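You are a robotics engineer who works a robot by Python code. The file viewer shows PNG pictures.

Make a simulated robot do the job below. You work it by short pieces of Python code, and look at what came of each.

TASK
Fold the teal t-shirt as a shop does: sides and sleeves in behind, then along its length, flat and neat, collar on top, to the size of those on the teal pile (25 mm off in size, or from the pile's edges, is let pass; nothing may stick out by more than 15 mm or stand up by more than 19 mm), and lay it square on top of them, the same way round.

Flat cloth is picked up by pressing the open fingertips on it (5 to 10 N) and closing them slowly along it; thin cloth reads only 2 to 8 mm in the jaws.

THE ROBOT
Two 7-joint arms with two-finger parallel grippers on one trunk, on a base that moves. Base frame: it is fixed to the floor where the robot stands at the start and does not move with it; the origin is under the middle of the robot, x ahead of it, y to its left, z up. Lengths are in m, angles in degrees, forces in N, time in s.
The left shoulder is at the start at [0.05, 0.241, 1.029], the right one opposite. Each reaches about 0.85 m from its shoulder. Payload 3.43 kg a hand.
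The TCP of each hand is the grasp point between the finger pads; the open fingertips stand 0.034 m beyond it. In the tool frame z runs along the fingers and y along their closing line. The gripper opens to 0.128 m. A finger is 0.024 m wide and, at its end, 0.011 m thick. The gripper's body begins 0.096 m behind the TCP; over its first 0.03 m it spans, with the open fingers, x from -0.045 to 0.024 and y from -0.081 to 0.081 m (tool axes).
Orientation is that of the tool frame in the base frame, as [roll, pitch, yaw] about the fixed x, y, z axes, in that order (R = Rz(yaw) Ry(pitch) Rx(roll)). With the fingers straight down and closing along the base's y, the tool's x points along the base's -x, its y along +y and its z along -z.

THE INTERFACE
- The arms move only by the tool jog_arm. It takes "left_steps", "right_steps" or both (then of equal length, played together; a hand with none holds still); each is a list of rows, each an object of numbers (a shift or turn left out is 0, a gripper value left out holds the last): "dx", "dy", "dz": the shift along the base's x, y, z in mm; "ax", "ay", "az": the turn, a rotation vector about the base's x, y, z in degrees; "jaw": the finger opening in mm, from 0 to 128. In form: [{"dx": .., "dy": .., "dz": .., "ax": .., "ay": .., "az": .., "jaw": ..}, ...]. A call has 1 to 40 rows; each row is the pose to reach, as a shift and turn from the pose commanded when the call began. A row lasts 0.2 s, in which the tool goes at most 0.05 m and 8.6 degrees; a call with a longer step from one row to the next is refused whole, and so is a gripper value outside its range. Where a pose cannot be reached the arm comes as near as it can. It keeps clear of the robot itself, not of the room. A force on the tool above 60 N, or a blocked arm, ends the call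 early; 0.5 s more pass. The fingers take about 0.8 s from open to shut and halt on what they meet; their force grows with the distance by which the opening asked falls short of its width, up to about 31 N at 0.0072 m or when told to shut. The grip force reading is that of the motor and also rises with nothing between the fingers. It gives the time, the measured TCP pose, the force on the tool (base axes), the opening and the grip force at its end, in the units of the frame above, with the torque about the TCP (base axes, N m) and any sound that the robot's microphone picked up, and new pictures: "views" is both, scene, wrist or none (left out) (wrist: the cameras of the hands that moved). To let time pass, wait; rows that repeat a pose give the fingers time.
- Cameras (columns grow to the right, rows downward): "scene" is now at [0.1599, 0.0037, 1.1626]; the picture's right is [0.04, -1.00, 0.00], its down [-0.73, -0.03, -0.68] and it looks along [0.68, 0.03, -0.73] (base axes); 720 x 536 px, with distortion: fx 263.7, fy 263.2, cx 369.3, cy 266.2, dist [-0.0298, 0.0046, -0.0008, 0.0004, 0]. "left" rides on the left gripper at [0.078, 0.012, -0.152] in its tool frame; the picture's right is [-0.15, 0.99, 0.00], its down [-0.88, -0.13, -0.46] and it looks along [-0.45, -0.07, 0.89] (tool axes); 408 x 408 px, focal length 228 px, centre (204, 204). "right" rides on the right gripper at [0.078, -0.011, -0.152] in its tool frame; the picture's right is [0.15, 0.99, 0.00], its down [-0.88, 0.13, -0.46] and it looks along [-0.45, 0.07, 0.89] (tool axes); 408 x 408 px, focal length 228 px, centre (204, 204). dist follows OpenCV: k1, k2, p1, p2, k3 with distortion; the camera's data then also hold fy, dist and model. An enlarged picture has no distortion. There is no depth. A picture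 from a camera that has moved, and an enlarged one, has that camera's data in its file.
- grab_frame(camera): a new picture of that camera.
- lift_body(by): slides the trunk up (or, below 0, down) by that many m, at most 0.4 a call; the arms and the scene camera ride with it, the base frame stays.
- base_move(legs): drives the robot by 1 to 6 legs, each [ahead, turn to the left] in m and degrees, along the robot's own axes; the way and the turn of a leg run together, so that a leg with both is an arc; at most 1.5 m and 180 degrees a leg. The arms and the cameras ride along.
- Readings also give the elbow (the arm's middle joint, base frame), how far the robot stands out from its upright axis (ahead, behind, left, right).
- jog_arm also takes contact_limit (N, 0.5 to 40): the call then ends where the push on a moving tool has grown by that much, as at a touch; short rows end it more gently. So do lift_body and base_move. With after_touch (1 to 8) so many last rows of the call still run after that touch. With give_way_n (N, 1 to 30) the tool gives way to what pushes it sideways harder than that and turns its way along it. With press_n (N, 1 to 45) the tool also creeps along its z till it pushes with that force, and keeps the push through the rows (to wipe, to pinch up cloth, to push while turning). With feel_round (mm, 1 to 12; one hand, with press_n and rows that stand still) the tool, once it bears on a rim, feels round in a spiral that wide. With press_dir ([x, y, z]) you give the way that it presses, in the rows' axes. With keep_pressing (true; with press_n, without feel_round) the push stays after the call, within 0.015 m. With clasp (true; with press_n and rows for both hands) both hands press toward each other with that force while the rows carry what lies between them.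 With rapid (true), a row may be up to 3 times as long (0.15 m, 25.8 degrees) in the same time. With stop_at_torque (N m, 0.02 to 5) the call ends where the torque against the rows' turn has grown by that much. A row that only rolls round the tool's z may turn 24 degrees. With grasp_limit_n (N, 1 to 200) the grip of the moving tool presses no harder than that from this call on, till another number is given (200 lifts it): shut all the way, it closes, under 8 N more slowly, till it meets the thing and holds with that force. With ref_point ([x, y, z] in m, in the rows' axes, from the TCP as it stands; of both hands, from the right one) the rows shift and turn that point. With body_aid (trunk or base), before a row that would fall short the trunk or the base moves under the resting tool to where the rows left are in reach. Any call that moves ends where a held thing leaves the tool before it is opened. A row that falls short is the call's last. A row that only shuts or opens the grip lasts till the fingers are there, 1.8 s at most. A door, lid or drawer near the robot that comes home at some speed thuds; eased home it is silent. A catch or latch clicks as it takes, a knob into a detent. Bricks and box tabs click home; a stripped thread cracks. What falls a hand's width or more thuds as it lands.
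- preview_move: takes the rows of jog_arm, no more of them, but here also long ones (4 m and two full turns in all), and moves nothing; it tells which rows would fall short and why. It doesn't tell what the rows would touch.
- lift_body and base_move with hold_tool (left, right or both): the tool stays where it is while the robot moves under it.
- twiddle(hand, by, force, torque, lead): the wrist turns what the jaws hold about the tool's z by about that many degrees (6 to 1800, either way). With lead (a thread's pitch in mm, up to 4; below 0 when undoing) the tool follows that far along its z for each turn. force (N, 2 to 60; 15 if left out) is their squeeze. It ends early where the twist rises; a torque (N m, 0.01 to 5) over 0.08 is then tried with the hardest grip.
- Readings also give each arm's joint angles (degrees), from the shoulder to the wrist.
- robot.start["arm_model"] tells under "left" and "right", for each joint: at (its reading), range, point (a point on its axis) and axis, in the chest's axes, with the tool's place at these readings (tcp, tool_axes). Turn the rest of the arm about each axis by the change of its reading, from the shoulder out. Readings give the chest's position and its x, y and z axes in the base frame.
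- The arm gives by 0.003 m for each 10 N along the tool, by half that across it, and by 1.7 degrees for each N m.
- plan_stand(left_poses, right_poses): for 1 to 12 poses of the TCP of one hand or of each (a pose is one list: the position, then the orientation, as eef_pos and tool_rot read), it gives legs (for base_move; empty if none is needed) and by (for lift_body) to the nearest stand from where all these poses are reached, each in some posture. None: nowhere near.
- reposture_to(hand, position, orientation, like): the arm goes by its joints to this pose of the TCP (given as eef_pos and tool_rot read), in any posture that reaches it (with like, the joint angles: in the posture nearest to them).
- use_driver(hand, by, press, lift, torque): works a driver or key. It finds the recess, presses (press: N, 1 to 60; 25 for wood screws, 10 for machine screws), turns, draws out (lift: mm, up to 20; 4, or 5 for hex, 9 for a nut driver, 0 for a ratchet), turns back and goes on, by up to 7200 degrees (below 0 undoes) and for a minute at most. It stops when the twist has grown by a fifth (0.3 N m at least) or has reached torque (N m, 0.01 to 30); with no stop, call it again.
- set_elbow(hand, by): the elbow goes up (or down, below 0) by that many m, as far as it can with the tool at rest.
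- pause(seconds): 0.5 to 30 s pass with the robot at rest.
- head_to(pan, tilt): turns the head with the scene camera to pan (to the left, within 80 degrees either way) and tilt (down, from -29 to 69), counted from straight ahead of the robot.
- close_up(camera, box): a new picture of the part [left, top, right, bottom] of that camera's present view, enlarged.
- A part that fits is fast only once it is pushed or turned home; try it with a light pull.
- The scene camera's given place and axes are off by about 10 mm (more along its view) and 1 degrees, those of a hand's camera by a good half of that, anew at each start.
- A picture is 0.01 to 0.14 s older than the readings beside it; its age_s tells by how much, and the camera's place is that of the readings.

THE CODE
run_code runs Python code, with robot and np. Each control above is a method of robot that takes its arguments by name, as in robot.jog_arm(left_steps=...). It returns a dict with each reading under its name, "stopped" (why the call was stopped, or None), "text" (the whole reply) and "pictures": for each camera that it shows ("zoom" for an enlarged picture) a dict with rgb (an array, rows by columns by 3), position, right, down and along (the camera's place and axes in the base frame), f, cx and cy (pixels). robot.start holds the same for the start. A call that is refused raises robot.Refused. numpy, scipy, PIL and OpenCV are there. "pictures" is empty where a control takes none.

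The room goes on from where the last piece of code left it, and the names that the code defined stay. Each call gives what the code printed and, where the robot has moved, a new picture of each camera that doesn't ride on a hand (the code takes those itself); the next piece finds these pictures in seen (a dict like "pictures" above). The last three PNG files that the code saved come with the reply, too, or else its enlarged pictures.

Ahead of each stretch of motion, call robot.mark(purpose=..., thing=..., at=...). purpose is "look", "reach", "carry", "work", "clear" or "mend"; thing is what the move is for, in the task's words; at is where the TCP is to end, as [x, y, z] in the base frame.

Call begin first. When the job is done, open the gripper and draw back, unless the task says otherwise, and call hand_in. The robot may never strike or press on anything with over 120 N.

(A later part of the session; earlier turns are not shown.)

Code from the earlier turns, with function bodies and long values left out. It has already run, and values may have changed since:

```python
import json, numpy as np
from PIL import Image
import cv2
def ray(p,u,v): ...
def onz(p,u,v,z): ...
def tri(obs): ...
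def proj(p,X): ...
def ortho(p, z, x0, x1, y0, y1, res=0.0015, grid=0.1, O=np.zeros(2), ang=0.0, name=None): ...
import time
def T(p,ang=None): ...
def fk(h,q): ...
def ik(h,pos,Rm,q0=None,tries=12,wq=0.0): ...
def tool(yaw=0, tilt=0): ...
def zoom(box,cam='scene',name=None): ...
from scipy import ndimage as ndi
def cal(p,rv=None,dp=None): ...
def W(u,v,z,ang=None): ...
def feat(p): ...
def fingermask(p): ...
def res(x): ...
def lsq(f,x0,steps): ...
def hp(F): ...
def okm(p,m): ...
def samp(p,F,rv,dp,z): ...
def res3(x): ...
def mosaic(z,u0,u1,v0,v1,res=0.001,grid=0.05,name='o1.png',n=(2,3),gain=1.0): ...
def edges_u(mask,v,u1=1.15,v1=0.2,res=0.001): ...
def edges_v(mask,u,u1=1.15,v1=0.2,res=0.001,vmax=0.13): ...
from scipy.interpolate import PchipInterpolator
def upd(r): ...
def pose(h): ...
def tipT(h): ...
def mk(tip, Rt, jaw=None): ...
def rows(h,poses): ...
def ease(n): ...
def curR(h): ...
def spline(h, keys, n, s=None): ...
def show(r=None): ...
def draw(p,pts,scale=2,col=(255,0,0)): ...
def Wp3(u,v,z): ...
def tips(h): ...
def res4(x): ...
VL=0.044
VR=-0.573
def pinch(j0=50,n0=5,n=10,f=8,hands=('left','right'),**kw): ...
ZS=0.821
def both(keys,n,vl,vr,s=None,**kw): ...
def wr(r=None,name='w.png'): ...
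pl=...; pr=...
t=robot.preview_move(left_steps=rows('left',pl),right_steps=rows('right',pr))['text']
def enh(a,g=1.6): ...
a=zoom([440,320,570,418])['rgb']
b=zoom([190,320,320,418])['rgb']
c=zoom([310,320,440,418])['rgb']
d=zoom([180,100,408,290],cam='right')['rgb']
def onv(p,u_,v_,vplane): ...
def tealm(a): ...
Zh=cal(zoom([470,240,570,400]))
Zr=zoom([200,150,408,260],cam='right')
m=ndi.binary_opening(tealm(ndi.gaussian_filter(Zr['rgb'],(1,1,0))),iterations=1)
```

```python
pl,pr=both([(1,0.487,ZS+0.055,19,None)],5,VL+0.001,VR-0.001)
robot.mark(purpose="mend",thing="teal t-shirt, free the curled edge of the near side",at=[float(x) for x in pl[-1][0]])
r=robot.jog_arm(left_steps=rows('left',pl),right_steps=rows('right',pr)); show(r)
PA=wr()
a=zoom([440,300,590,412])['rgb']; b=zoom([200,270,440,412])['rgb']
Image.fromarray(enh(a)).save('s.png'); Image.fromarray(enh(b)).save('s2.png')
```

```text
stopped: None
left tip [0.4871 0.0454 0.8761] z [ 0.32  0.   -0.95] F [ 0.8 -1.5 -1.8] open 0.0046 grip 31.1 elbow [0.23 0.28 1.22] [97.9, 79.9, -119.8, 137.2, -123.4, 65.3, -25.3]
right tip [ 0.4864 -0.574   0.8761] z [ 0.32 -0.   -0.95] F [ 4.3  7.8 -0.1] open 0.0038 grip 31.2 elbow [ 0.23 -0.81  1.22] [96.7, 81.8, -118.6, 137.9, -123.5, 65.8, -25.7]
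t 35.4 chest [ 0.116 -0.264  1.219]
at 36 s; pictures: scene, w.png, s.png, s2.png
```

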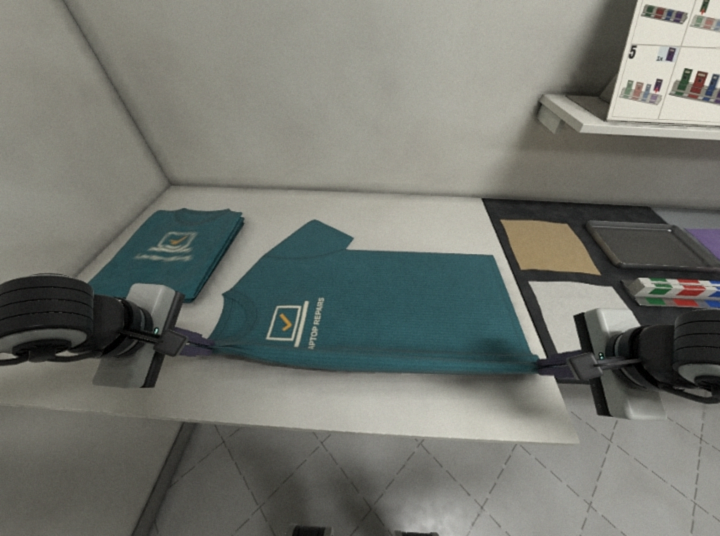

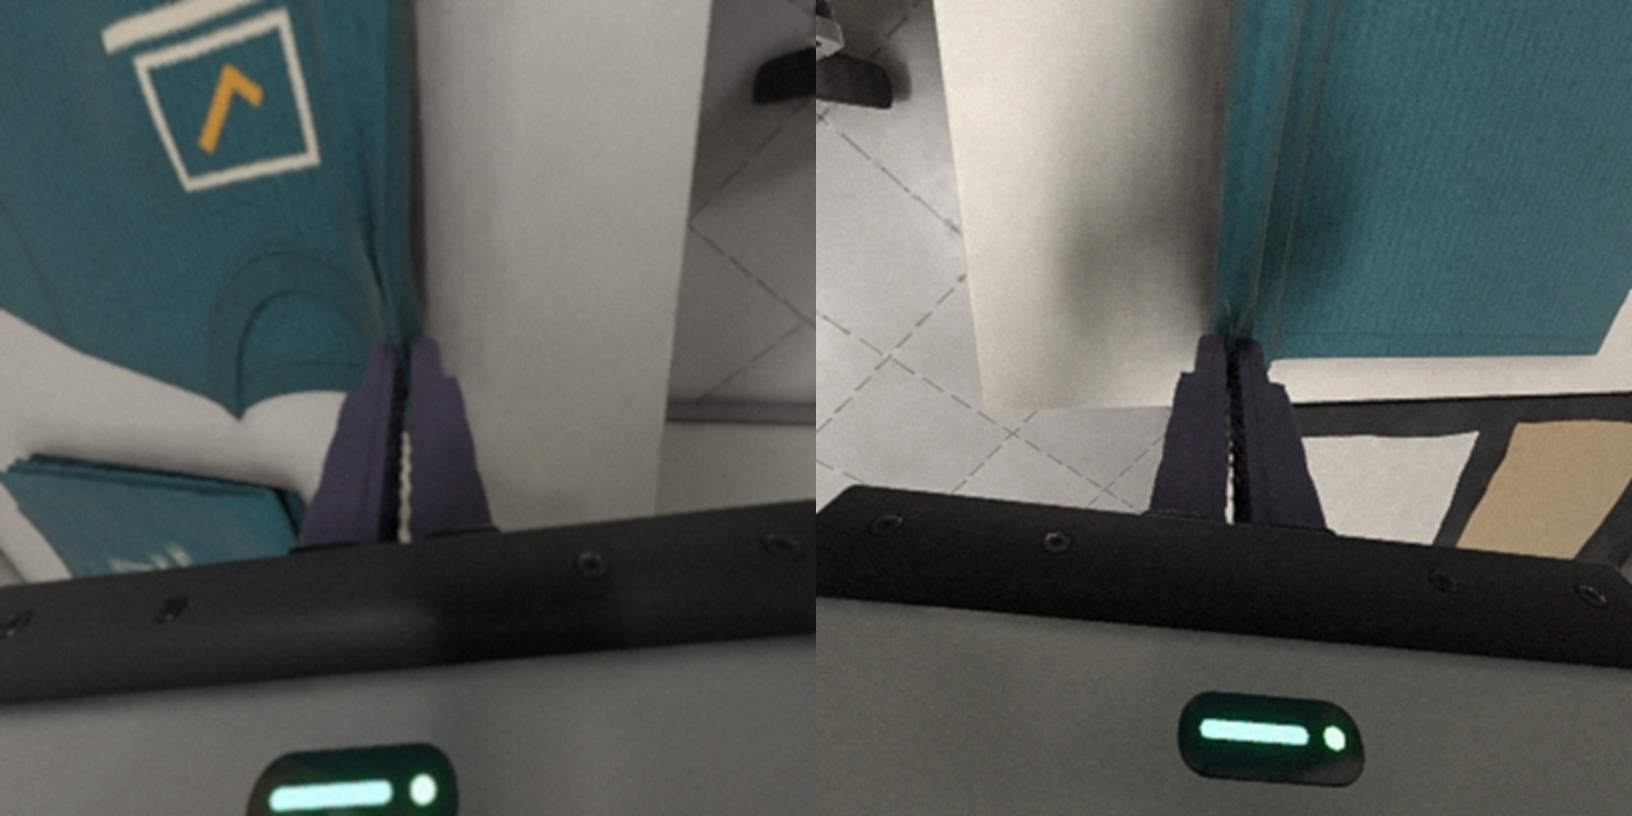

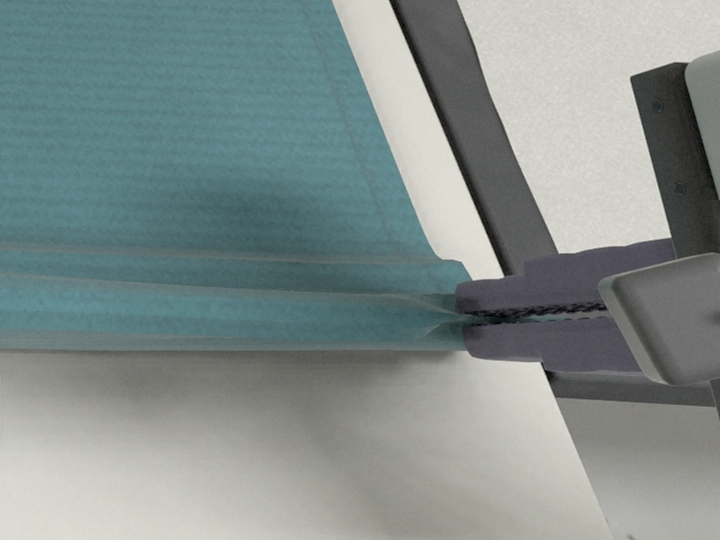

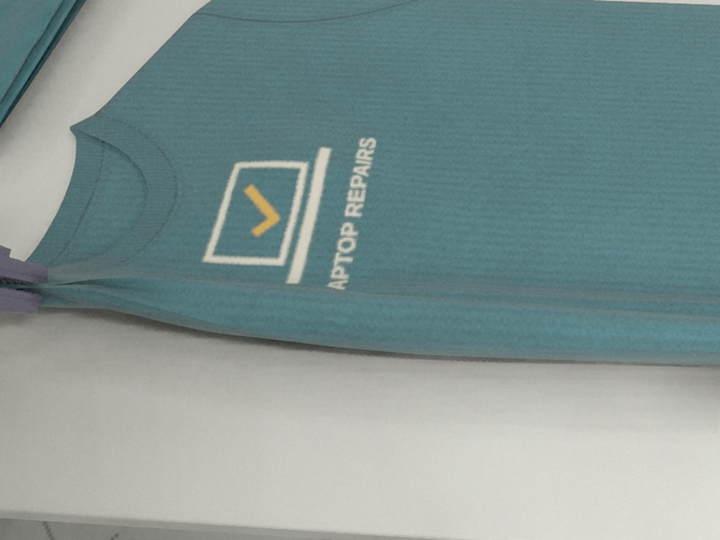

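```python
pl,pr=both([(1,0.53,ZS+0.105,15,None)],5,VL+0.001,VR-0.001)
robot.mark(purpose="mend",thing="teal t-shirt, free the curled edge of the near side",at=[float(x) for x in pl[-1][0]])
r=robot.jog_arm(left_steps=rows('left',pl),right_steps=rows('right',pr)); show(r)
PA=wr()
Za=cal(zoom([450,280,600,392])); b=zoom([200,250,440,392])['rgb']
Image.fromarray(enh(Za['rgb'])).save('s.png'); Image.fromarray(enh(b)).save('s2.png')
```

```text
stopped: None
left tip [0.5293 0.0444 0.9261] z [ 0.26 -0.01 -0.96] F [ 2.5 -1.  -1.8] open 0.0046 grip 30.9 elbow [0.27 0.27 1.24] [104.1, 73.8, -112.5, 128.0, -105.0, 71.5, -33.5]
right tip [ 0.5299 -0.574   0.926 ] z [ 0.26  0.   -0.97] F [ 3.1 10.4 -0.6] open 0.0038 grip 30.8 elbow [ 0.26 -0.8   1.23] [102.9, 75.5, -111.1, 128.6, -105.6, 72.4, -34.0]
t 37.4 chest [ 0.116 -0.264  1.219]
at 38 s; pictures: scene, w.png, s.png, s2.png
```

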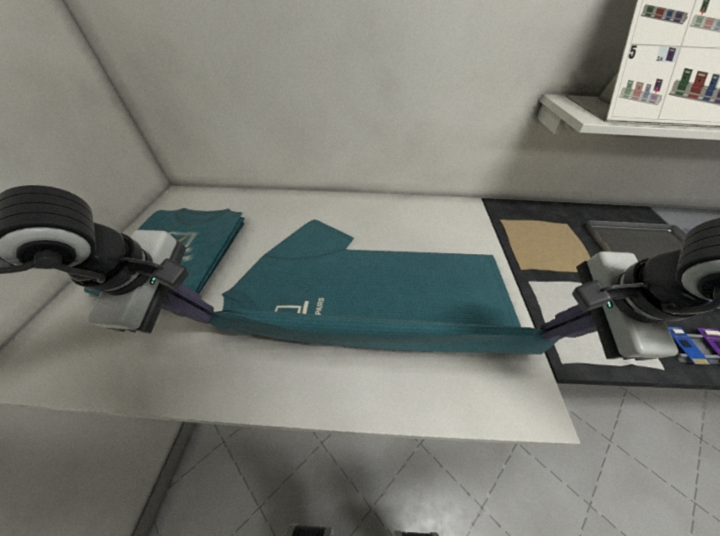

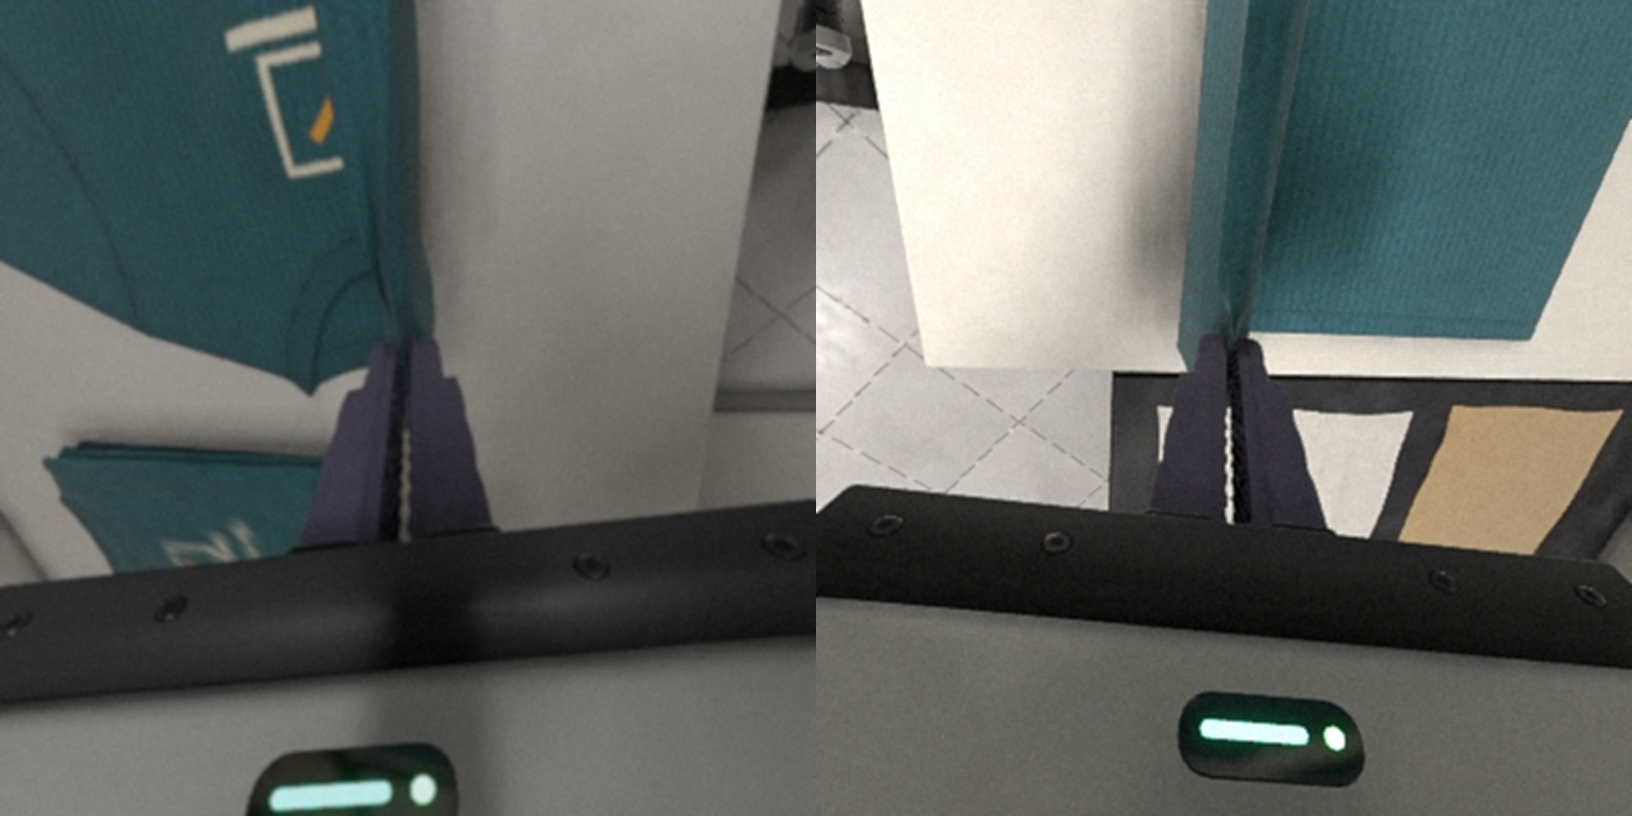

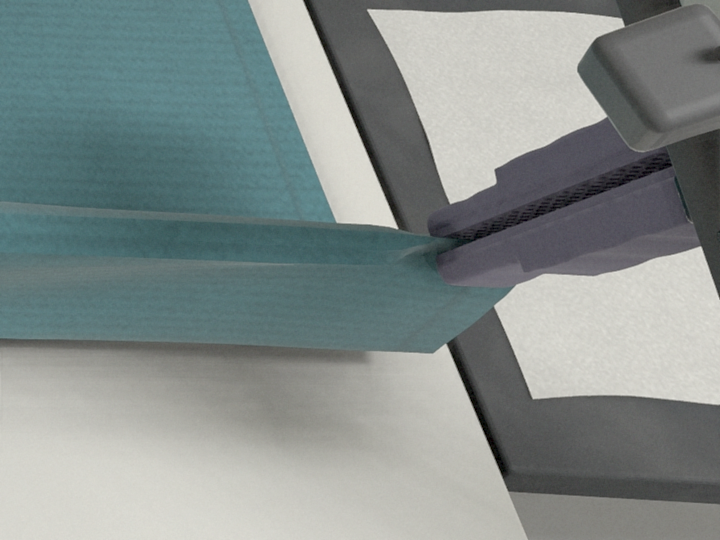

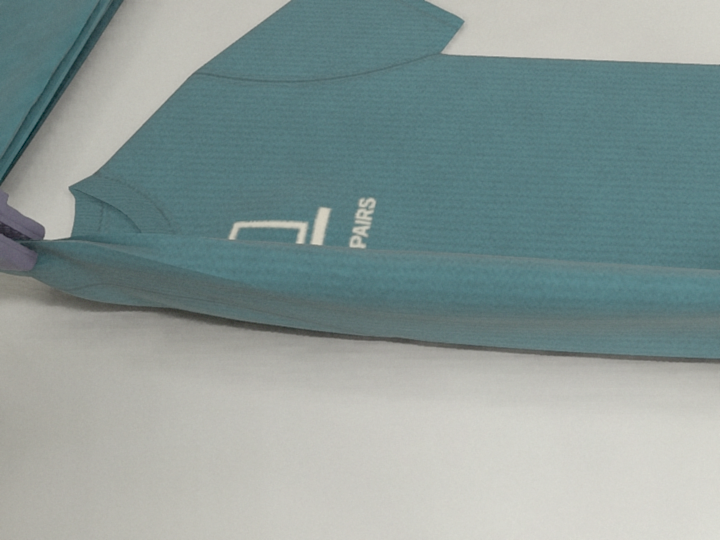

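```python
X,e=tri([(Za,433,353),(PA['right'],181,175)]); print(T(X).round(4),e)
print(onv(Za,433,353,-0.594).round(4))
import shutil,importlib.util,os
print(shutil.which('gcc'),shutil.which('cc'),importlib.util.find_spec('numba'),os.cpu_count())
```

```text
[ 0.5232 -0.5934  0.8529] [0.0019, 0.0019]
[ 0.5213 -0.594   0.8539]
None None None 2
at 38 s; pictures: none, as the robot has not moved
```

```python
Zb=cal(zoom([520,325,580,370]))
m=ndi.binary_opening(tealm(ndi.gaussian_filter(Zb['rgb'],(1,1,0))),iterations=1)
for r_ in range(150,360,10):
    i=np.where(m[r_])[0]
    if len(i): print(r_,i.max(),onv(Zb,i.max()+.5,r_,-0.5935).round(4))
Image.fromarray(enh(Zb['rgb'])).save('s.png')
Zc=zoom([150,130,250,205],cam='right'); Image.fromarray(enh(Zc['rgb'])).resize((816,612)).save('w.png')
Zd=cal(zoom([300,320,560,365])); m=ndi.binary_opening(tealm(ndi.gaussian_filter(Zd['rgb'],(1,1,0))),iterations=1)
for c_ in range(10,660,50):
    i=np.where(m[:,c_])[0]
    if len(i): print(c_,T(onz(Zd,c_,i.max()+.5,0.853)).round(4))
```

```text
150 270 [ 0.5449 -0.5935  0.8783]
160 276 [ 0.5429 -0.5935  0.8787]
170 283 [ 0.5407 -0.5935  0.8793]
180 455 [ 0.521  -0.5935  0.9155]
190 448 [ 0.5205 -0.5935  0.9131]
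200 438 [ 0.5203 -0.5935  0.9102]
210 427 [ 0.5202 -0.5935  0.907 ]
220 414 [ 0.5203 -0.5935  0.9033]
230 403 [ 0.5202 -0.5935  0.9001]
240 393 [ 0.52   -0.5935  0.897 ]
250 380 [ 0.5201 -0.5935  0.8932]
260 370 [ 0.5199 -0.5935  0.8901]
270 357 [ 0.52   -0.5935  0.8862]
280 345 [ 0.52   -0.5935  0.8826]
290 331 [ 0.5202 -0.5935  0.8784]
300 317 [ 0.5203 -0.5935  0.8742]
310 304 [ 0.5204 -0.5935  0.8702]
320 292 [ 0.5204 -0.5935  0.8664]
330 274 [ 0.5211 -0.5935  0.861 ]
340 261 [ 0.5212 -0.5935  0.8568]
10 [ 0.5233 -0.1245  0.853 ]
60 [ 0.5238 -0.1608  0.853 ]
110 [ 0.5206 -0.1976  0.853 ]
160 [ 0.5181 -0.234   0.853 ]
210 [ 0.5179 -0.2699  0.853 ]
260 [ 0.5169 -0.3057  0.853 ]
310 [ 0.5174 -0.3414  0.853 ]
360 [ 0.518 -0.377  0.853]
410 [ 0.5185 -0.4126  0.853 ]
460 [ 0.5206 -0.4484  0.853 ]
510 [ 0.5218 -0.4841  0.853 ]
560 [ 0.5224 -0.5197  0.853 ]
610 [ 0.5222 -0.5549  0.853 ]
at 38 s; pictures: s.png, w.png
```

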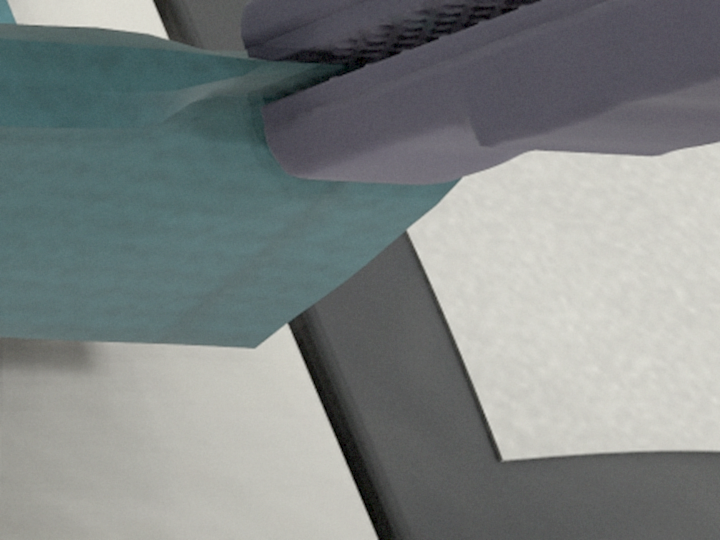

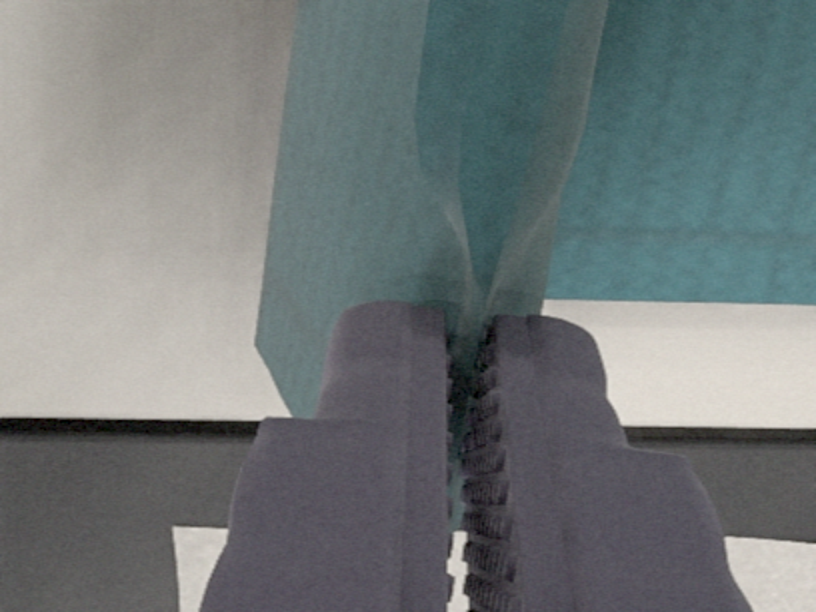

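```python
def sim2d(X0,pin,path,cs,mus,muc=0.5,ds=0.0075,dt=2.5e-4,settle=0.6,snap=10,r=0.004):
    # X0 (N,2) strip; pin index; path(t)->(B,2) or (2,), with path.T duration; batch over cs,mus
    B=len(cs); X=np.repeat(X0[None],B,0).copy(); V=np.zeros_like(X); N=X.shape[1]
    g=9.81; kb=(np.array(cs)**3*g/ds**4)[:,None,None]; ks=15*g/ds**2; kc=2e6; mu=np.array(mus)[:,None]
    I,J=np.triu_indices(N-1,4); out=[]; n=int((path.T+settle)/dt); Ft=np.zeros((B,N))
    for it in range(n):
        t=it*dt-settle
        F=np.zeros_like(X); F[...,1]-=g
        E=X[:,1:]-X[:,:-1]; l=np.linalg.norm(E,axis=-1,keepdims=True); e=E/l
        f=(ks*(l-ds)+300*((V[:,1:]-V[:,:-1])*e).sum(-1,keepdims=True))*e; F[:,:-1]+=f; F[:,1:]-=f
        D=(X[:,2:]-2*X[:,1:-1]+X[:,:-2])*kb+(V[:,2:]-2*V[:,1:-1]+V[:,:-2])*20
        F[:,2:]-=D;F[:,1:-1]+=2*D;F[:,:-2]-=D
        if it%40==0:
            d=np.linalg.norm(X[:,:,None]-0.5*(X[:,None,1:]+X[:,None,:-1]),axis=-1)
            ii,jj=np.meshgrid(np.arange(N),np.arange(N-1),indexing='ij')
            cb,ci,cj=np.nonzero((d<0.016)&(np.abs(ii-jj-.5)>2.6)[None])
        if len(cb):
            a=X[cb,cj];ed=E[cb,cj];p=X[cb,ci]; s_=((p-a)*ed).sum(-1)/(ed*ed).sum(-1); inn=(s_>-0.15)&(s_<1.15); s_=s_.clip(0,1)[:,None]
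            dv=p-a-s_*ed; dd=np.linalg.norm(dv,axis=-1); k=(dd<r)&inn
            if k.any():
                nn=dv[k]/dd[k,None]; fn=(r-dd[k])*1.5e5; b_,i_,j_,s2=cb[k],ci[k],cj[k],s_[k]
                vr=V[b_,i_]-V[b_,j_]*(1-s2)-V[b_,j_+1]*s2; tt=np.stack([-nn[:,1],nn[:,0]],1); vt=(vr*tt).sum(-1)
                fn=np.maximum(fn-100*(vr*nn).sum(-1),0)
                ff=nn*fn[:,None]-tt*np.clip(vt*600,-muc*fn,muc*fn)[:,None]
                np.add.at(F,(b_,i_),ff);np.add.at(F,(b_,j_),-ff*(1-s2));np.add.at(F,(b_,j_+1),-ff*s2)
        V+=dt*(F-V*(12 if t<0 else 3))
        pen=(X[...,1]+dt*V[...,1])<0; dvn=np.where(pen,-X[...,1]/dt-V[...,1],0); V[...,1]+=dvn
        V[...,0]-=np.clip(V[...,0],-mu*dvn,mu*dvn)
        V[:,pin]=(path(max(t,0))-X[:,pin])/dt
        X+=dt*V
        if t>=0 and it%int(path.T/snap/dt)==0: out.append(X.copy())
    out.append(X.copy()); return np.array(out)
def mkpath(pts,Tt,hold=0.4):
    pts=np.array(pts,float); s_=np.r_[0,np.cumsum(np.linalg.norm(np.diff(pts,axis=0),axis=1))]; s_/=s_[-1]
    tt=np.linspace(0,1,400); tab=PchipInterpolator(s_,pts)(tt)
    def f(t):
        q=min(t/Tt,1); return np.array([np.interp(q,tt,tab[:,0]),np.interp(q,tt,tab[:,1])])
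    f.T=Tt+hold; return f
def strip(pts,ds=0.0075):
    pts=np.array(pts,float); s_=np.r_[0,np.cumsum(np.linalg.norm(np.diff(pts,axis=0),axis=1))]
    q=np.arange(0,s_[-1]+1e-6,ds); return np.stack([np.interp(q,s_,pts[:,0]),np.interp(q,s_,pts[:,1])],1)
def plot(out,labels,x0,x1,name,h=0.16,sc=1400):
    B=out.shape[1]; ims=[]
    for b in range(B):
        im=np.full((int(h*sc)+10,int((x1-x0)*sc),3),255,np.uint8)
        for k,X in enumerate(out[:,b]):
            q=np.stack([(X[:,0]-x0)*sc,im.shape[0]-8-X[:,1]*sc],1).astype(np.int32)
            last=k==len(out)-1
            cv2.polylines(im,[q],False,(255,0,0) if last else (170,170,220),2 if last else 1,cv2.LINE_AA)
        cv2.putText(im,labels[b],(5,15),0,0.5,(0,0,0),1); im[-1]=0; im[:,-1]=0; ims.append(im)
    rows_=[np.hstack(ims[i:i+4]) for i in range(0,B,4)]; Image.fromarray(np.vstack(rows_)).save(name)
cs=[c for c in(0.010,0.015,0.021) for m_ in range(4)]; mus=[0.15,0.3,0.5,0.8]*3; lab=[f'c{c} mu{m_}' for c,m_ in zip(cs,mus)]
def near0(u,h,a=0.02): return strip([[u-0.009,h-0.105],[u-0.002,h-0.002],[u+0.002,h-0.002],[u+0.02,0.02],[u+0.05,0.0],[u+0.3,0.0]])
t0=time.time()
old=mkpath([(0.61,0.155),(0.569,0.12),(0.487,0.056),(0.45,0.035)],3.2)
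o=sim2d(near0(0.61,0.155),14,old,cs,mus); plot(o,lab,0.42,0.68,'a.png'); print(time.time()-t0)
```

```text
5.044503927230835
at 38 s; pictures: a.png
```

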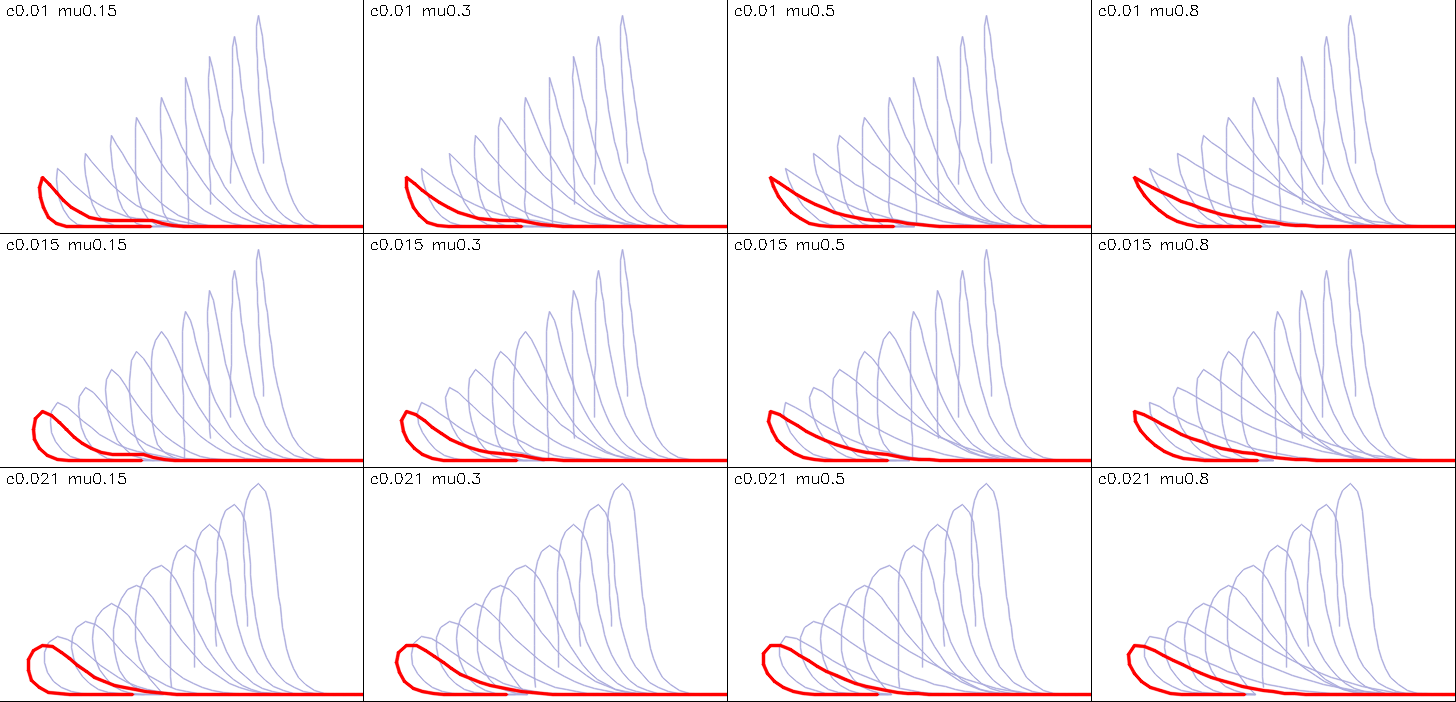

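```python
pl,pr=both([(0.3,0.500,ZS+0.080,6,None),(0.55,0.477,ZS+0.071,0,None),(0.8,0.455,ZS+0.065,0,None),(1,0.438,ZS+0.056,0,None)],12,VL+0.001,VR-0.001)
print(robot.preview_move(left_steps=rows('left',pl),right_steps=rows('right',pr))['text'])
robot.mark(purpose="work",thing="teal t-shirt, fold the near side and sleeve in behind",at=[float(x) for x in mk([0.415,VL,ZS+0.012],tool(90))[0]])
r=robot.jog_arm(left_steps=rows('left',pl),right_steps=rows('right',pr)); show(r)
PA=wr()
Za=cal(zoom([470,330,620,442])); b=zoom([200,310,440,452])['rgb']
Image.fromarray(enh(Za['rgb'])).save('s.png'); Image.fromarray(enh(b)).save('s2.png')
```

```text
every row is in reach
stopped: None
left tip [0.4388 0.045  0.8769] z [ 0.    0.01 -1.  ] F [ 2.1 -0.2 -1.9] open 0.0046 grip 31.1 elbow [0.26 0.27 1.22] [98.2, 75.0, -115.0, 130.7, -100.0, 75.9, -33.9]
right tip [ 0.4383 -0.5742  0.8766] z [-0. -0. -1.] F [4.  9.1 1.5] open 0.0038 grip 31.7 elbow [ 0.26 -0.8   1.22] [96.8, 77.0, -113.5, 131.2, -100.1, 76.5, -34.3]
t 40.8 chest [ 0.116 -0.264  1.219]
at 41 s; pictures: scene, w.png, s.png, s2.png
```

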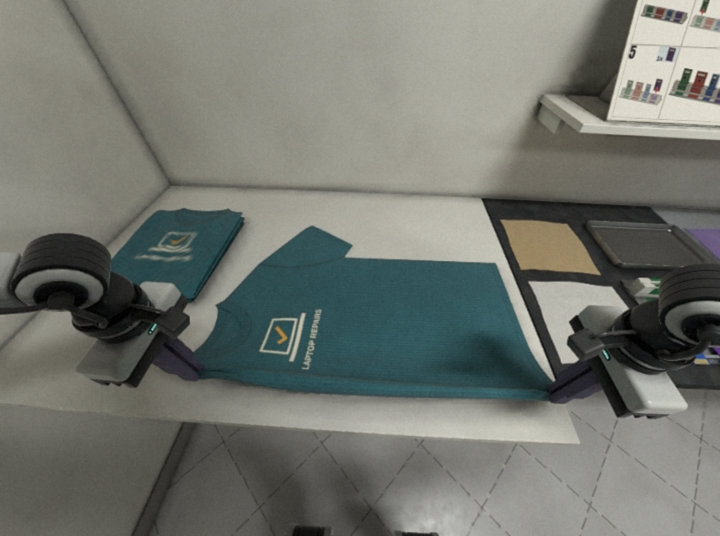

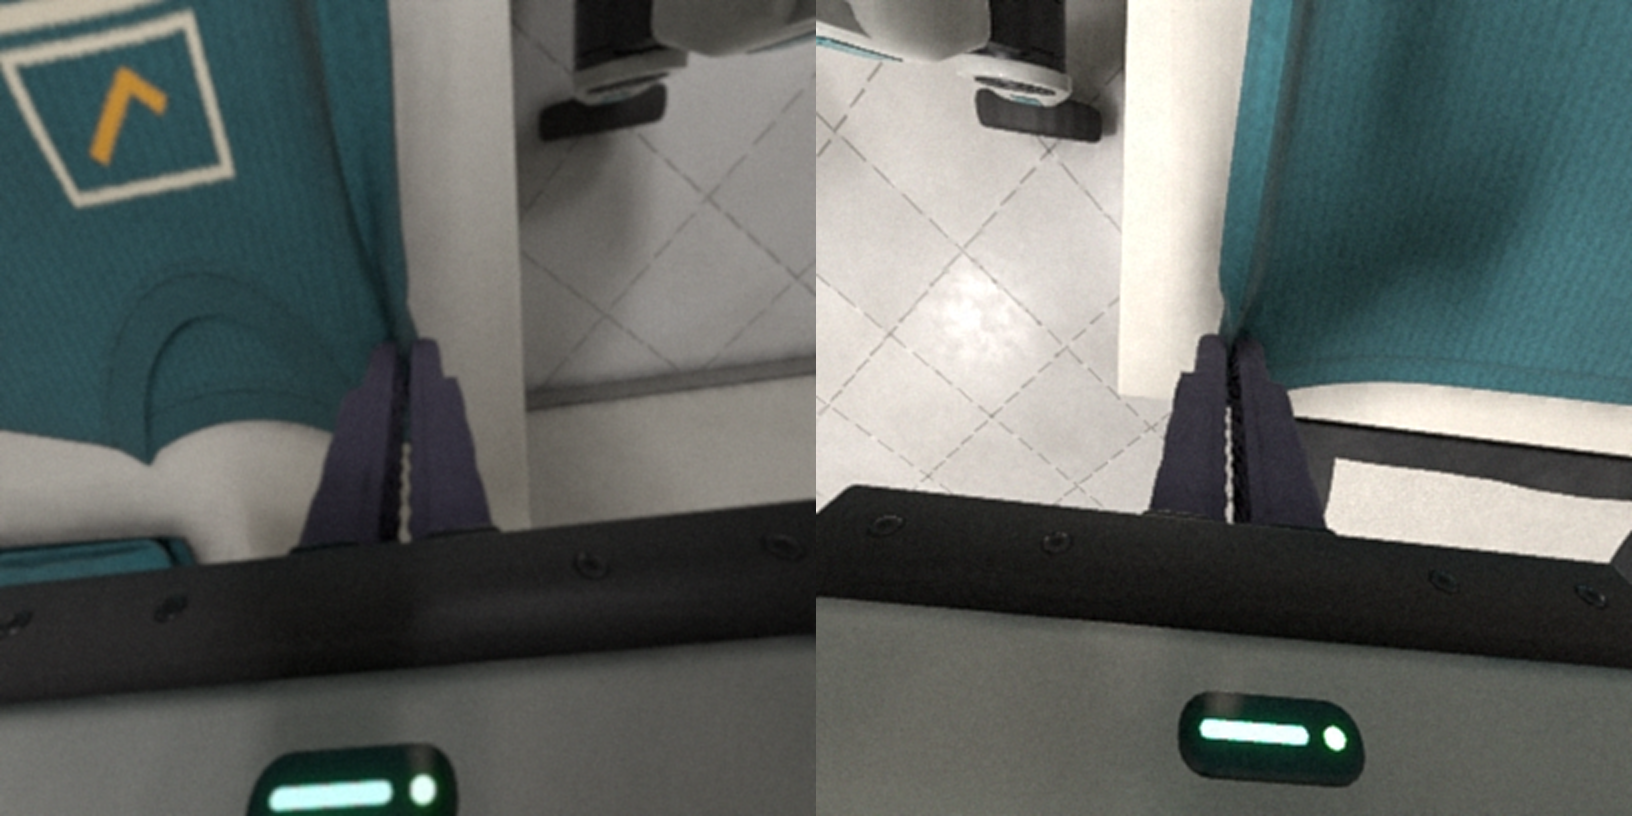

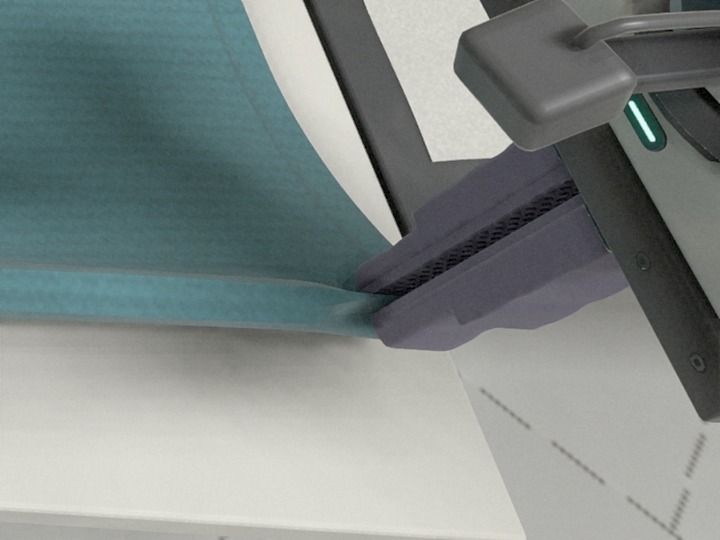

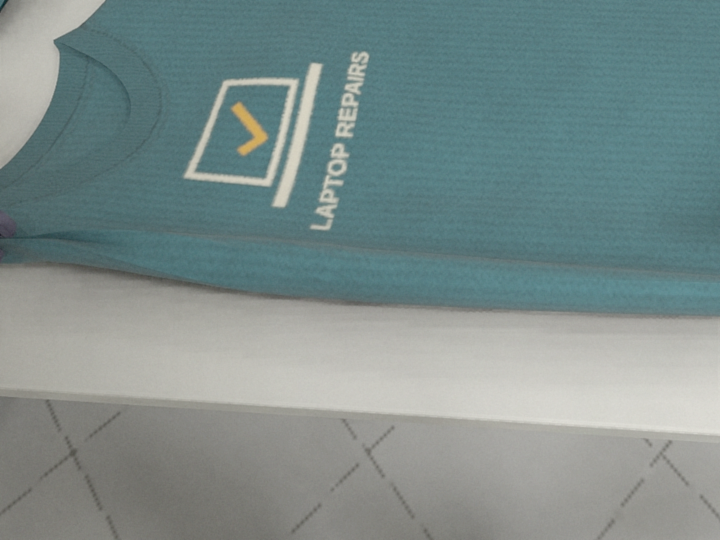

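```python
pl,pr=both([(0.5,0.421,ZS+0.038,0,None),(1,0.410,ZS+0.012,0,None)],6,VL+0.001,VR-0.001)
print(robot.preview_move(left_steps=rows('left',pl),right_steps=rows('right',pr))['text'])
r=robot.jog_arm(left_steps=rows('left',pl),right_steps=rows('right',pr)); show(r)
PA=wr()
Za=cal(zoom([460,320,600,425])); 
Image.fromarray(enh(Za['rgb'])).save('s.png')
M1=mosaic(0.826,0.35,1.0,-0.65,0.2,gain=1.3)
```

```text
every row is in reach
stopped: None
left tip [0.4096 0.0454 0.8333] z [-0. -0. -1.] F [ 3.3 -0.5 -1.3] open 0.0046 grip 30.9 elbow [0.25 0.28 1.22] [94.1, 76.6, -121.6, 132.9, -108.6, 69.3, -31.1]
right tip [ 0.4107 -0.5742  0.833 ] z [ 0. -0. -1.] F [3.2 8.9 3.2] open 0.0038 grip 30.7 elbow [ 0.25 -0.8   1.21] [90.1, 78.4, -117.6, 133.5, -109.8, 70.6, -31.3]
t 42.5 chest [ 0.116 -0.264  1.219]
at 43 s; pictures: scene, w.png, s.png, o1.png
```

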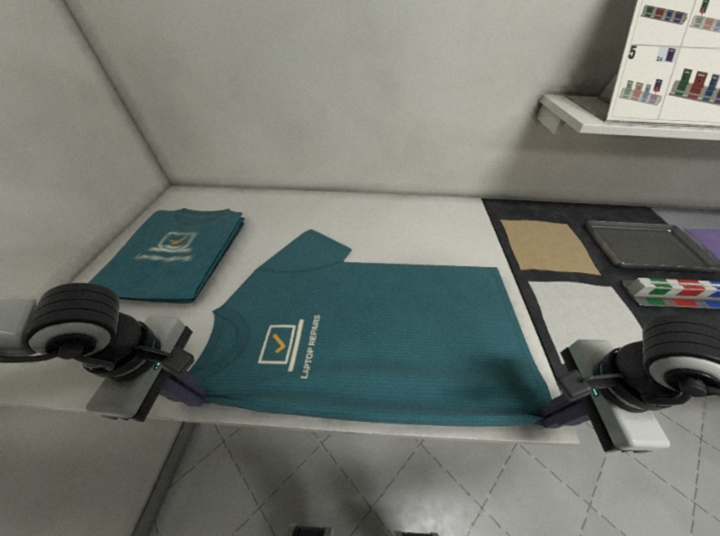

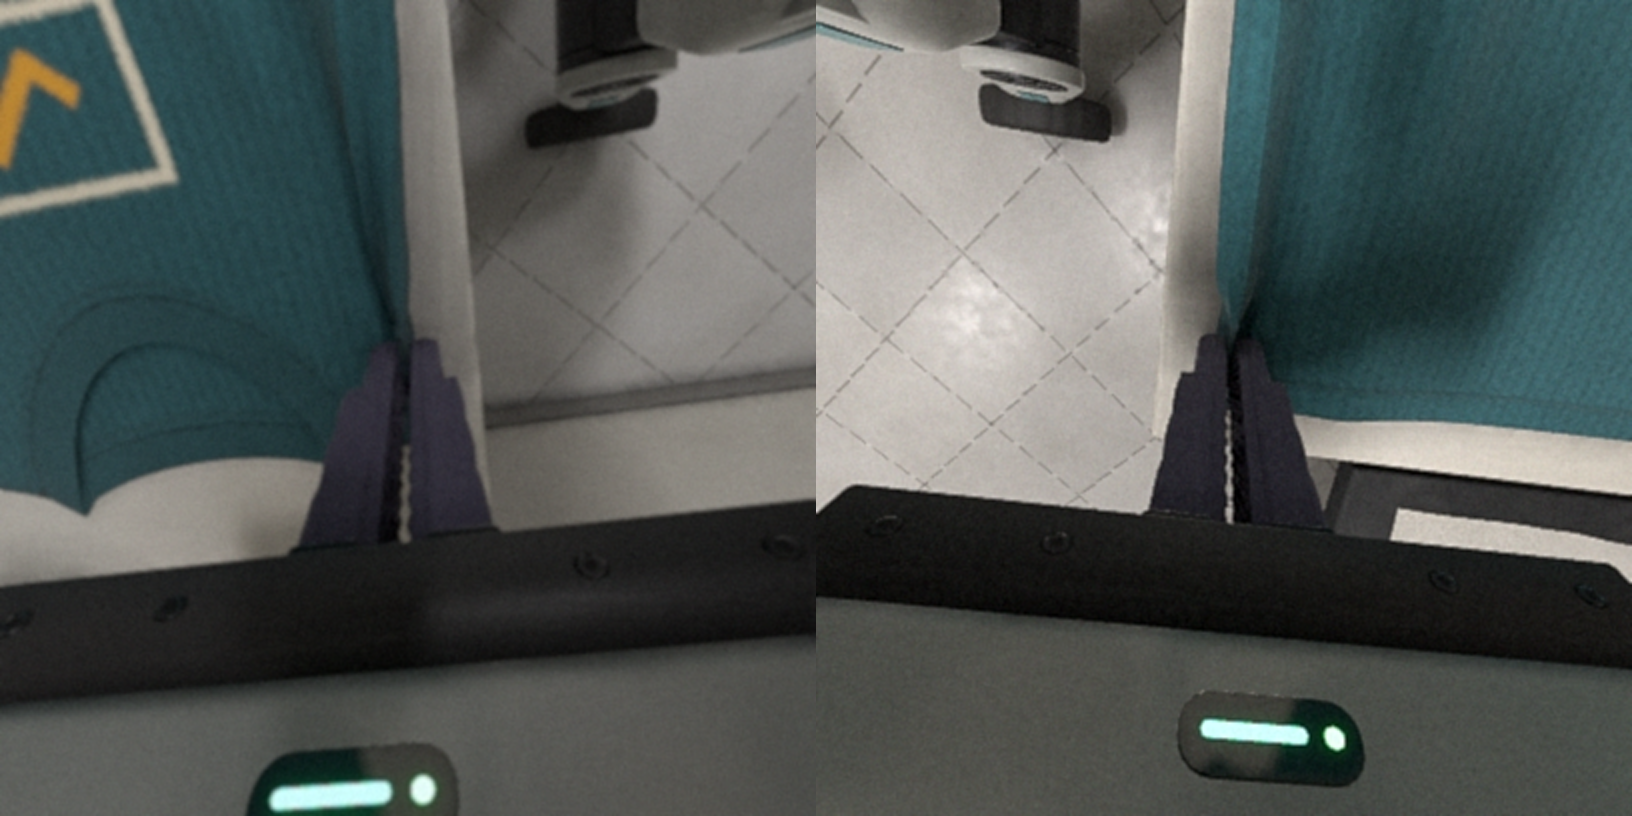

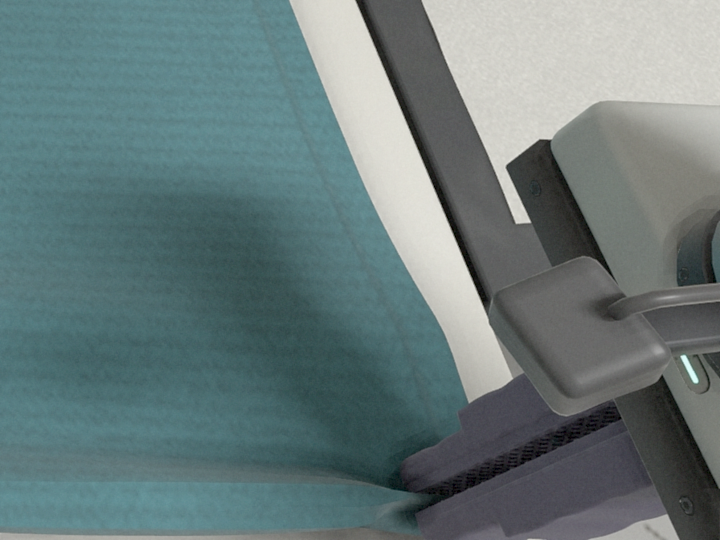

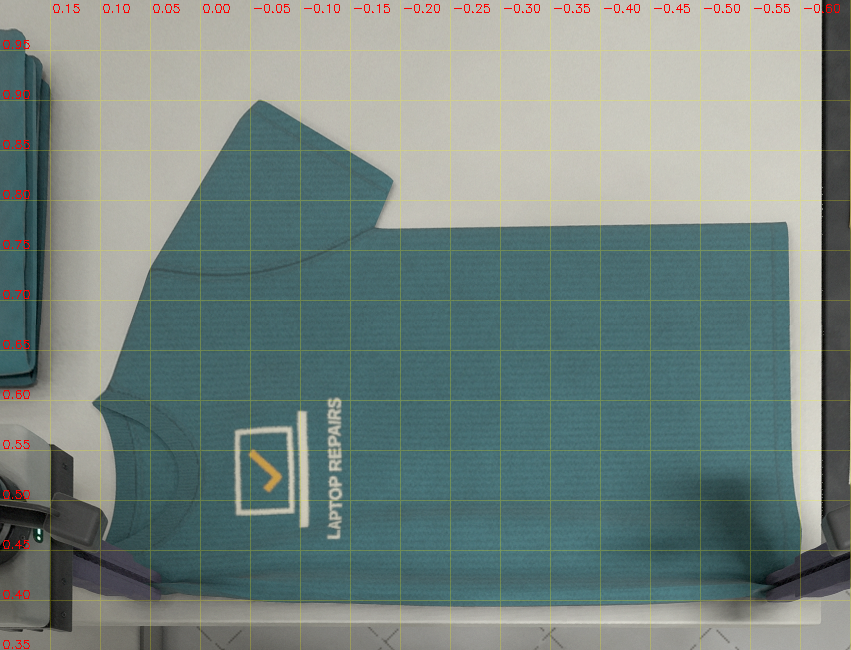

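```python
def hemprof(box,vfun,r0,r1,step=15,z0=0.823):
    Zh=cal(zoom(box)); m=ndi.binary_opening(tealm(ndi.gaussian_filter(Zh['rgb'],(1,1,0))),iterations=1)
    lb,_=ndi.label(m); m=lb==np.bincount(lb[lb>0]).argmax()
    for r_ in range(r0,r1,step):
        i=np.where(m[r_])[0]
        if len(i):
            a=T(onz(Zh,i.max()+.5,r_,z0)); print(r_,a.round(3),onv(Zh,i.max()+.5,r_,vfun(a[0])).round(3))
    return Zh
Zh=hemprof([470,255,580,420],lambda u:-0.5895-(0.78-u)*0.02,40,480)
def detail(a,s=25,k=5):
    g=a.astype(float).mean(-1); g=ndi.gaussian_filter(g,(2.5,6)); m=tealm(a).astype(float)
    b=ndi.gaussian_filter(g*m,s*3)/np.maximum(ndi.gaussian_filter(m,s*3),1e-3)
    return np.clip(128+k*128*(g/b-1),0,255).astype(np.uint8)
Image.fromarray(detail(M1,k=3)).save('d.png')
```

```text
40 [ 0.78  -0.585  0.823] [ 0.787 -0.59   0.816]
55 [ 0.763 -0.589  0.823] [ 0.765 -0.59   0.821]
70 [ 0.747 -0.589  0.823] [ 0.749 -0.59   0.821]
85 [ 0.731 -0.589  0.823] [ 0.733 -0.59   0.821]
100 [ 0.716 -0.589  0.823] [ 0.718 -0.591  0.821]
115 [ 0.701 -0.59   0.823] [ 0.703 -0.591  0.821]
130 [ 0.687 -0.59   0.823] [ 0.688 -0.591  0.821]
145 [ 0.673 -0.59   0.823] [ 0.674 -0.592  0.821]
160 [ 0.659 -0.591  0.823] [ 0.661 -0.592  0.821]
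175 [ 0.646 -0.591  0.823] [ 0.648 -0.592  0.821]
190 [ 0.633 -0.591  0.823] [ 0.635 -0.592  0.821]
205 [ 0.621 -0.591  0.823] [ 0.622 -0.593  0.821]
220 [ 0.609 -0.591  0.823] [ 0.61  -0.593  0.821]
235 [ 0.597 -0.592  0.823] [ 0.598 -0.593  0.821]
250 [ 0.586 -0.592  0.823] [ 0.587 -0.593  0.821]
265 [ 0.574 -0.592  0.823] [ 0.576 -0.594  0.821]
280 [ 0.563 -0.592  0.823] [ 0.565 -0.594  0.821]
295 [ 0.553 -0.593  0.823] [ 0.554 -0.594  0.821]
310 [ 0.543 -0.593  0.823] [ 0.544 -0.594  0.821]
325 [ 0.532 -0.594  0.823] [ 0.533 -0.594  0.822]
340 [ 0.523 -0.594  0.823] [ 0.523 -0.595  0.822]
355 [ 0.513 -0.595  0.823] [ 0.513 -0.595  0.824]
370 [ 0.504 -0.597  0.823] [ 0.503 -0.595  0.825]
385 [ 0.495 -0.598  0.823] [ 0.493 -0.595  0.827]
400 [ 0.486 -0.6    0.823] [ 0.483 -0.595  0.83 ]
415 [ 0.477 -0.602  0.823] [ 0.474 -0.596  0.833]
430 [ 0.469 -0.603  0.823] [ 0.465 -0.596  0.833]
445 [ 0.46  -0.602  0.823] [ 0.457 -0.596  0.832]
460 [ 0.452 -0.601  0.823] [ 0.45  -0.596  0.831]
475 [ 0.444 -0.597  0.823] [ 0.444 -0.596  0.824]
at 43 s; pictures: d.png
```

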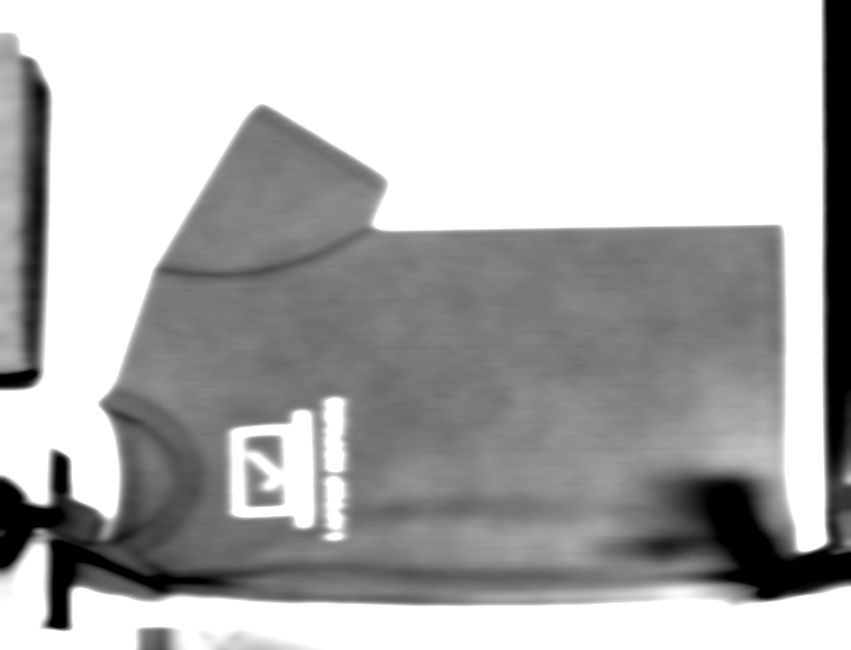

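```python
robot.mark(purpose="clear",thing="teal t-shirt, near fold",at=[float(x) for x in mk([0.405,VL,ZS+0.06],tool(90))[0]])
show(robot.jog_arm(left_steps=[dict(jaw=16)],right_steps=[dict(jaw=16)]))
pl,pr=both([(0.2,0.403,ZS+0.035,0,26),(0.4,0.42,ZS+0.075,0,40),(0.8,0.61,ZS+0.08,0,50),(1,0.665,ZS+0.05,0,50)],14,VL,VR)
robot.mark(purpose="reach",thing="teal t-shirt, far fold line at shoulder and hem",at=[float(x) for x in pl[-1][0]])
r=robot.jog_arm(left_steps=rows('left',pl),right_steps=rows('right',pr)); show(r)
PA=wr()
M2=mosaic(0.824,0.35,1.0,-0.65,0.2,gain=1.3)
Zh=hemprof([470,255,580,440],lambda u:-0.5895-(0.78-u)*0.02,280,540,10)
Image.fromarray(enh(Zh['rgb'])).save('s.png')
```

```text
stopped: None
left tip [0.4098 0.0453 0.8329] z [-0.   -0.01 -1.  ] F [ 2.6 -0.  -1.8] open 0.0157 grip 0.1 elbow [0.25 0.28 1.22] [94.0, 76.5, -121.6, 132.8, -108.6, 69.3, -31.1]
right tip [ 0.4101 -0.5742  0.8332] z [ 0. -0. -1.] F [2.9 8.1 2.5] open 0.0157 grip 0.0 elbow [ 0.25 -0.8   1.21] [90.0, 78.5, -117.5, 133.7, -109.8, 70.6, -31.3]
t 43.3 chest [ 0.116 -0.264  1.219]
Traceback (most recent call last):
  File "code32", line 5, in <module>
    r=robot.jog_arm(left_steps=rows('left',pl),right_steps=rows('right',pr)); show(r)
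Refused: row 9 steps farther than a row can; nothing moved
at 43 s; pictures: scene
```

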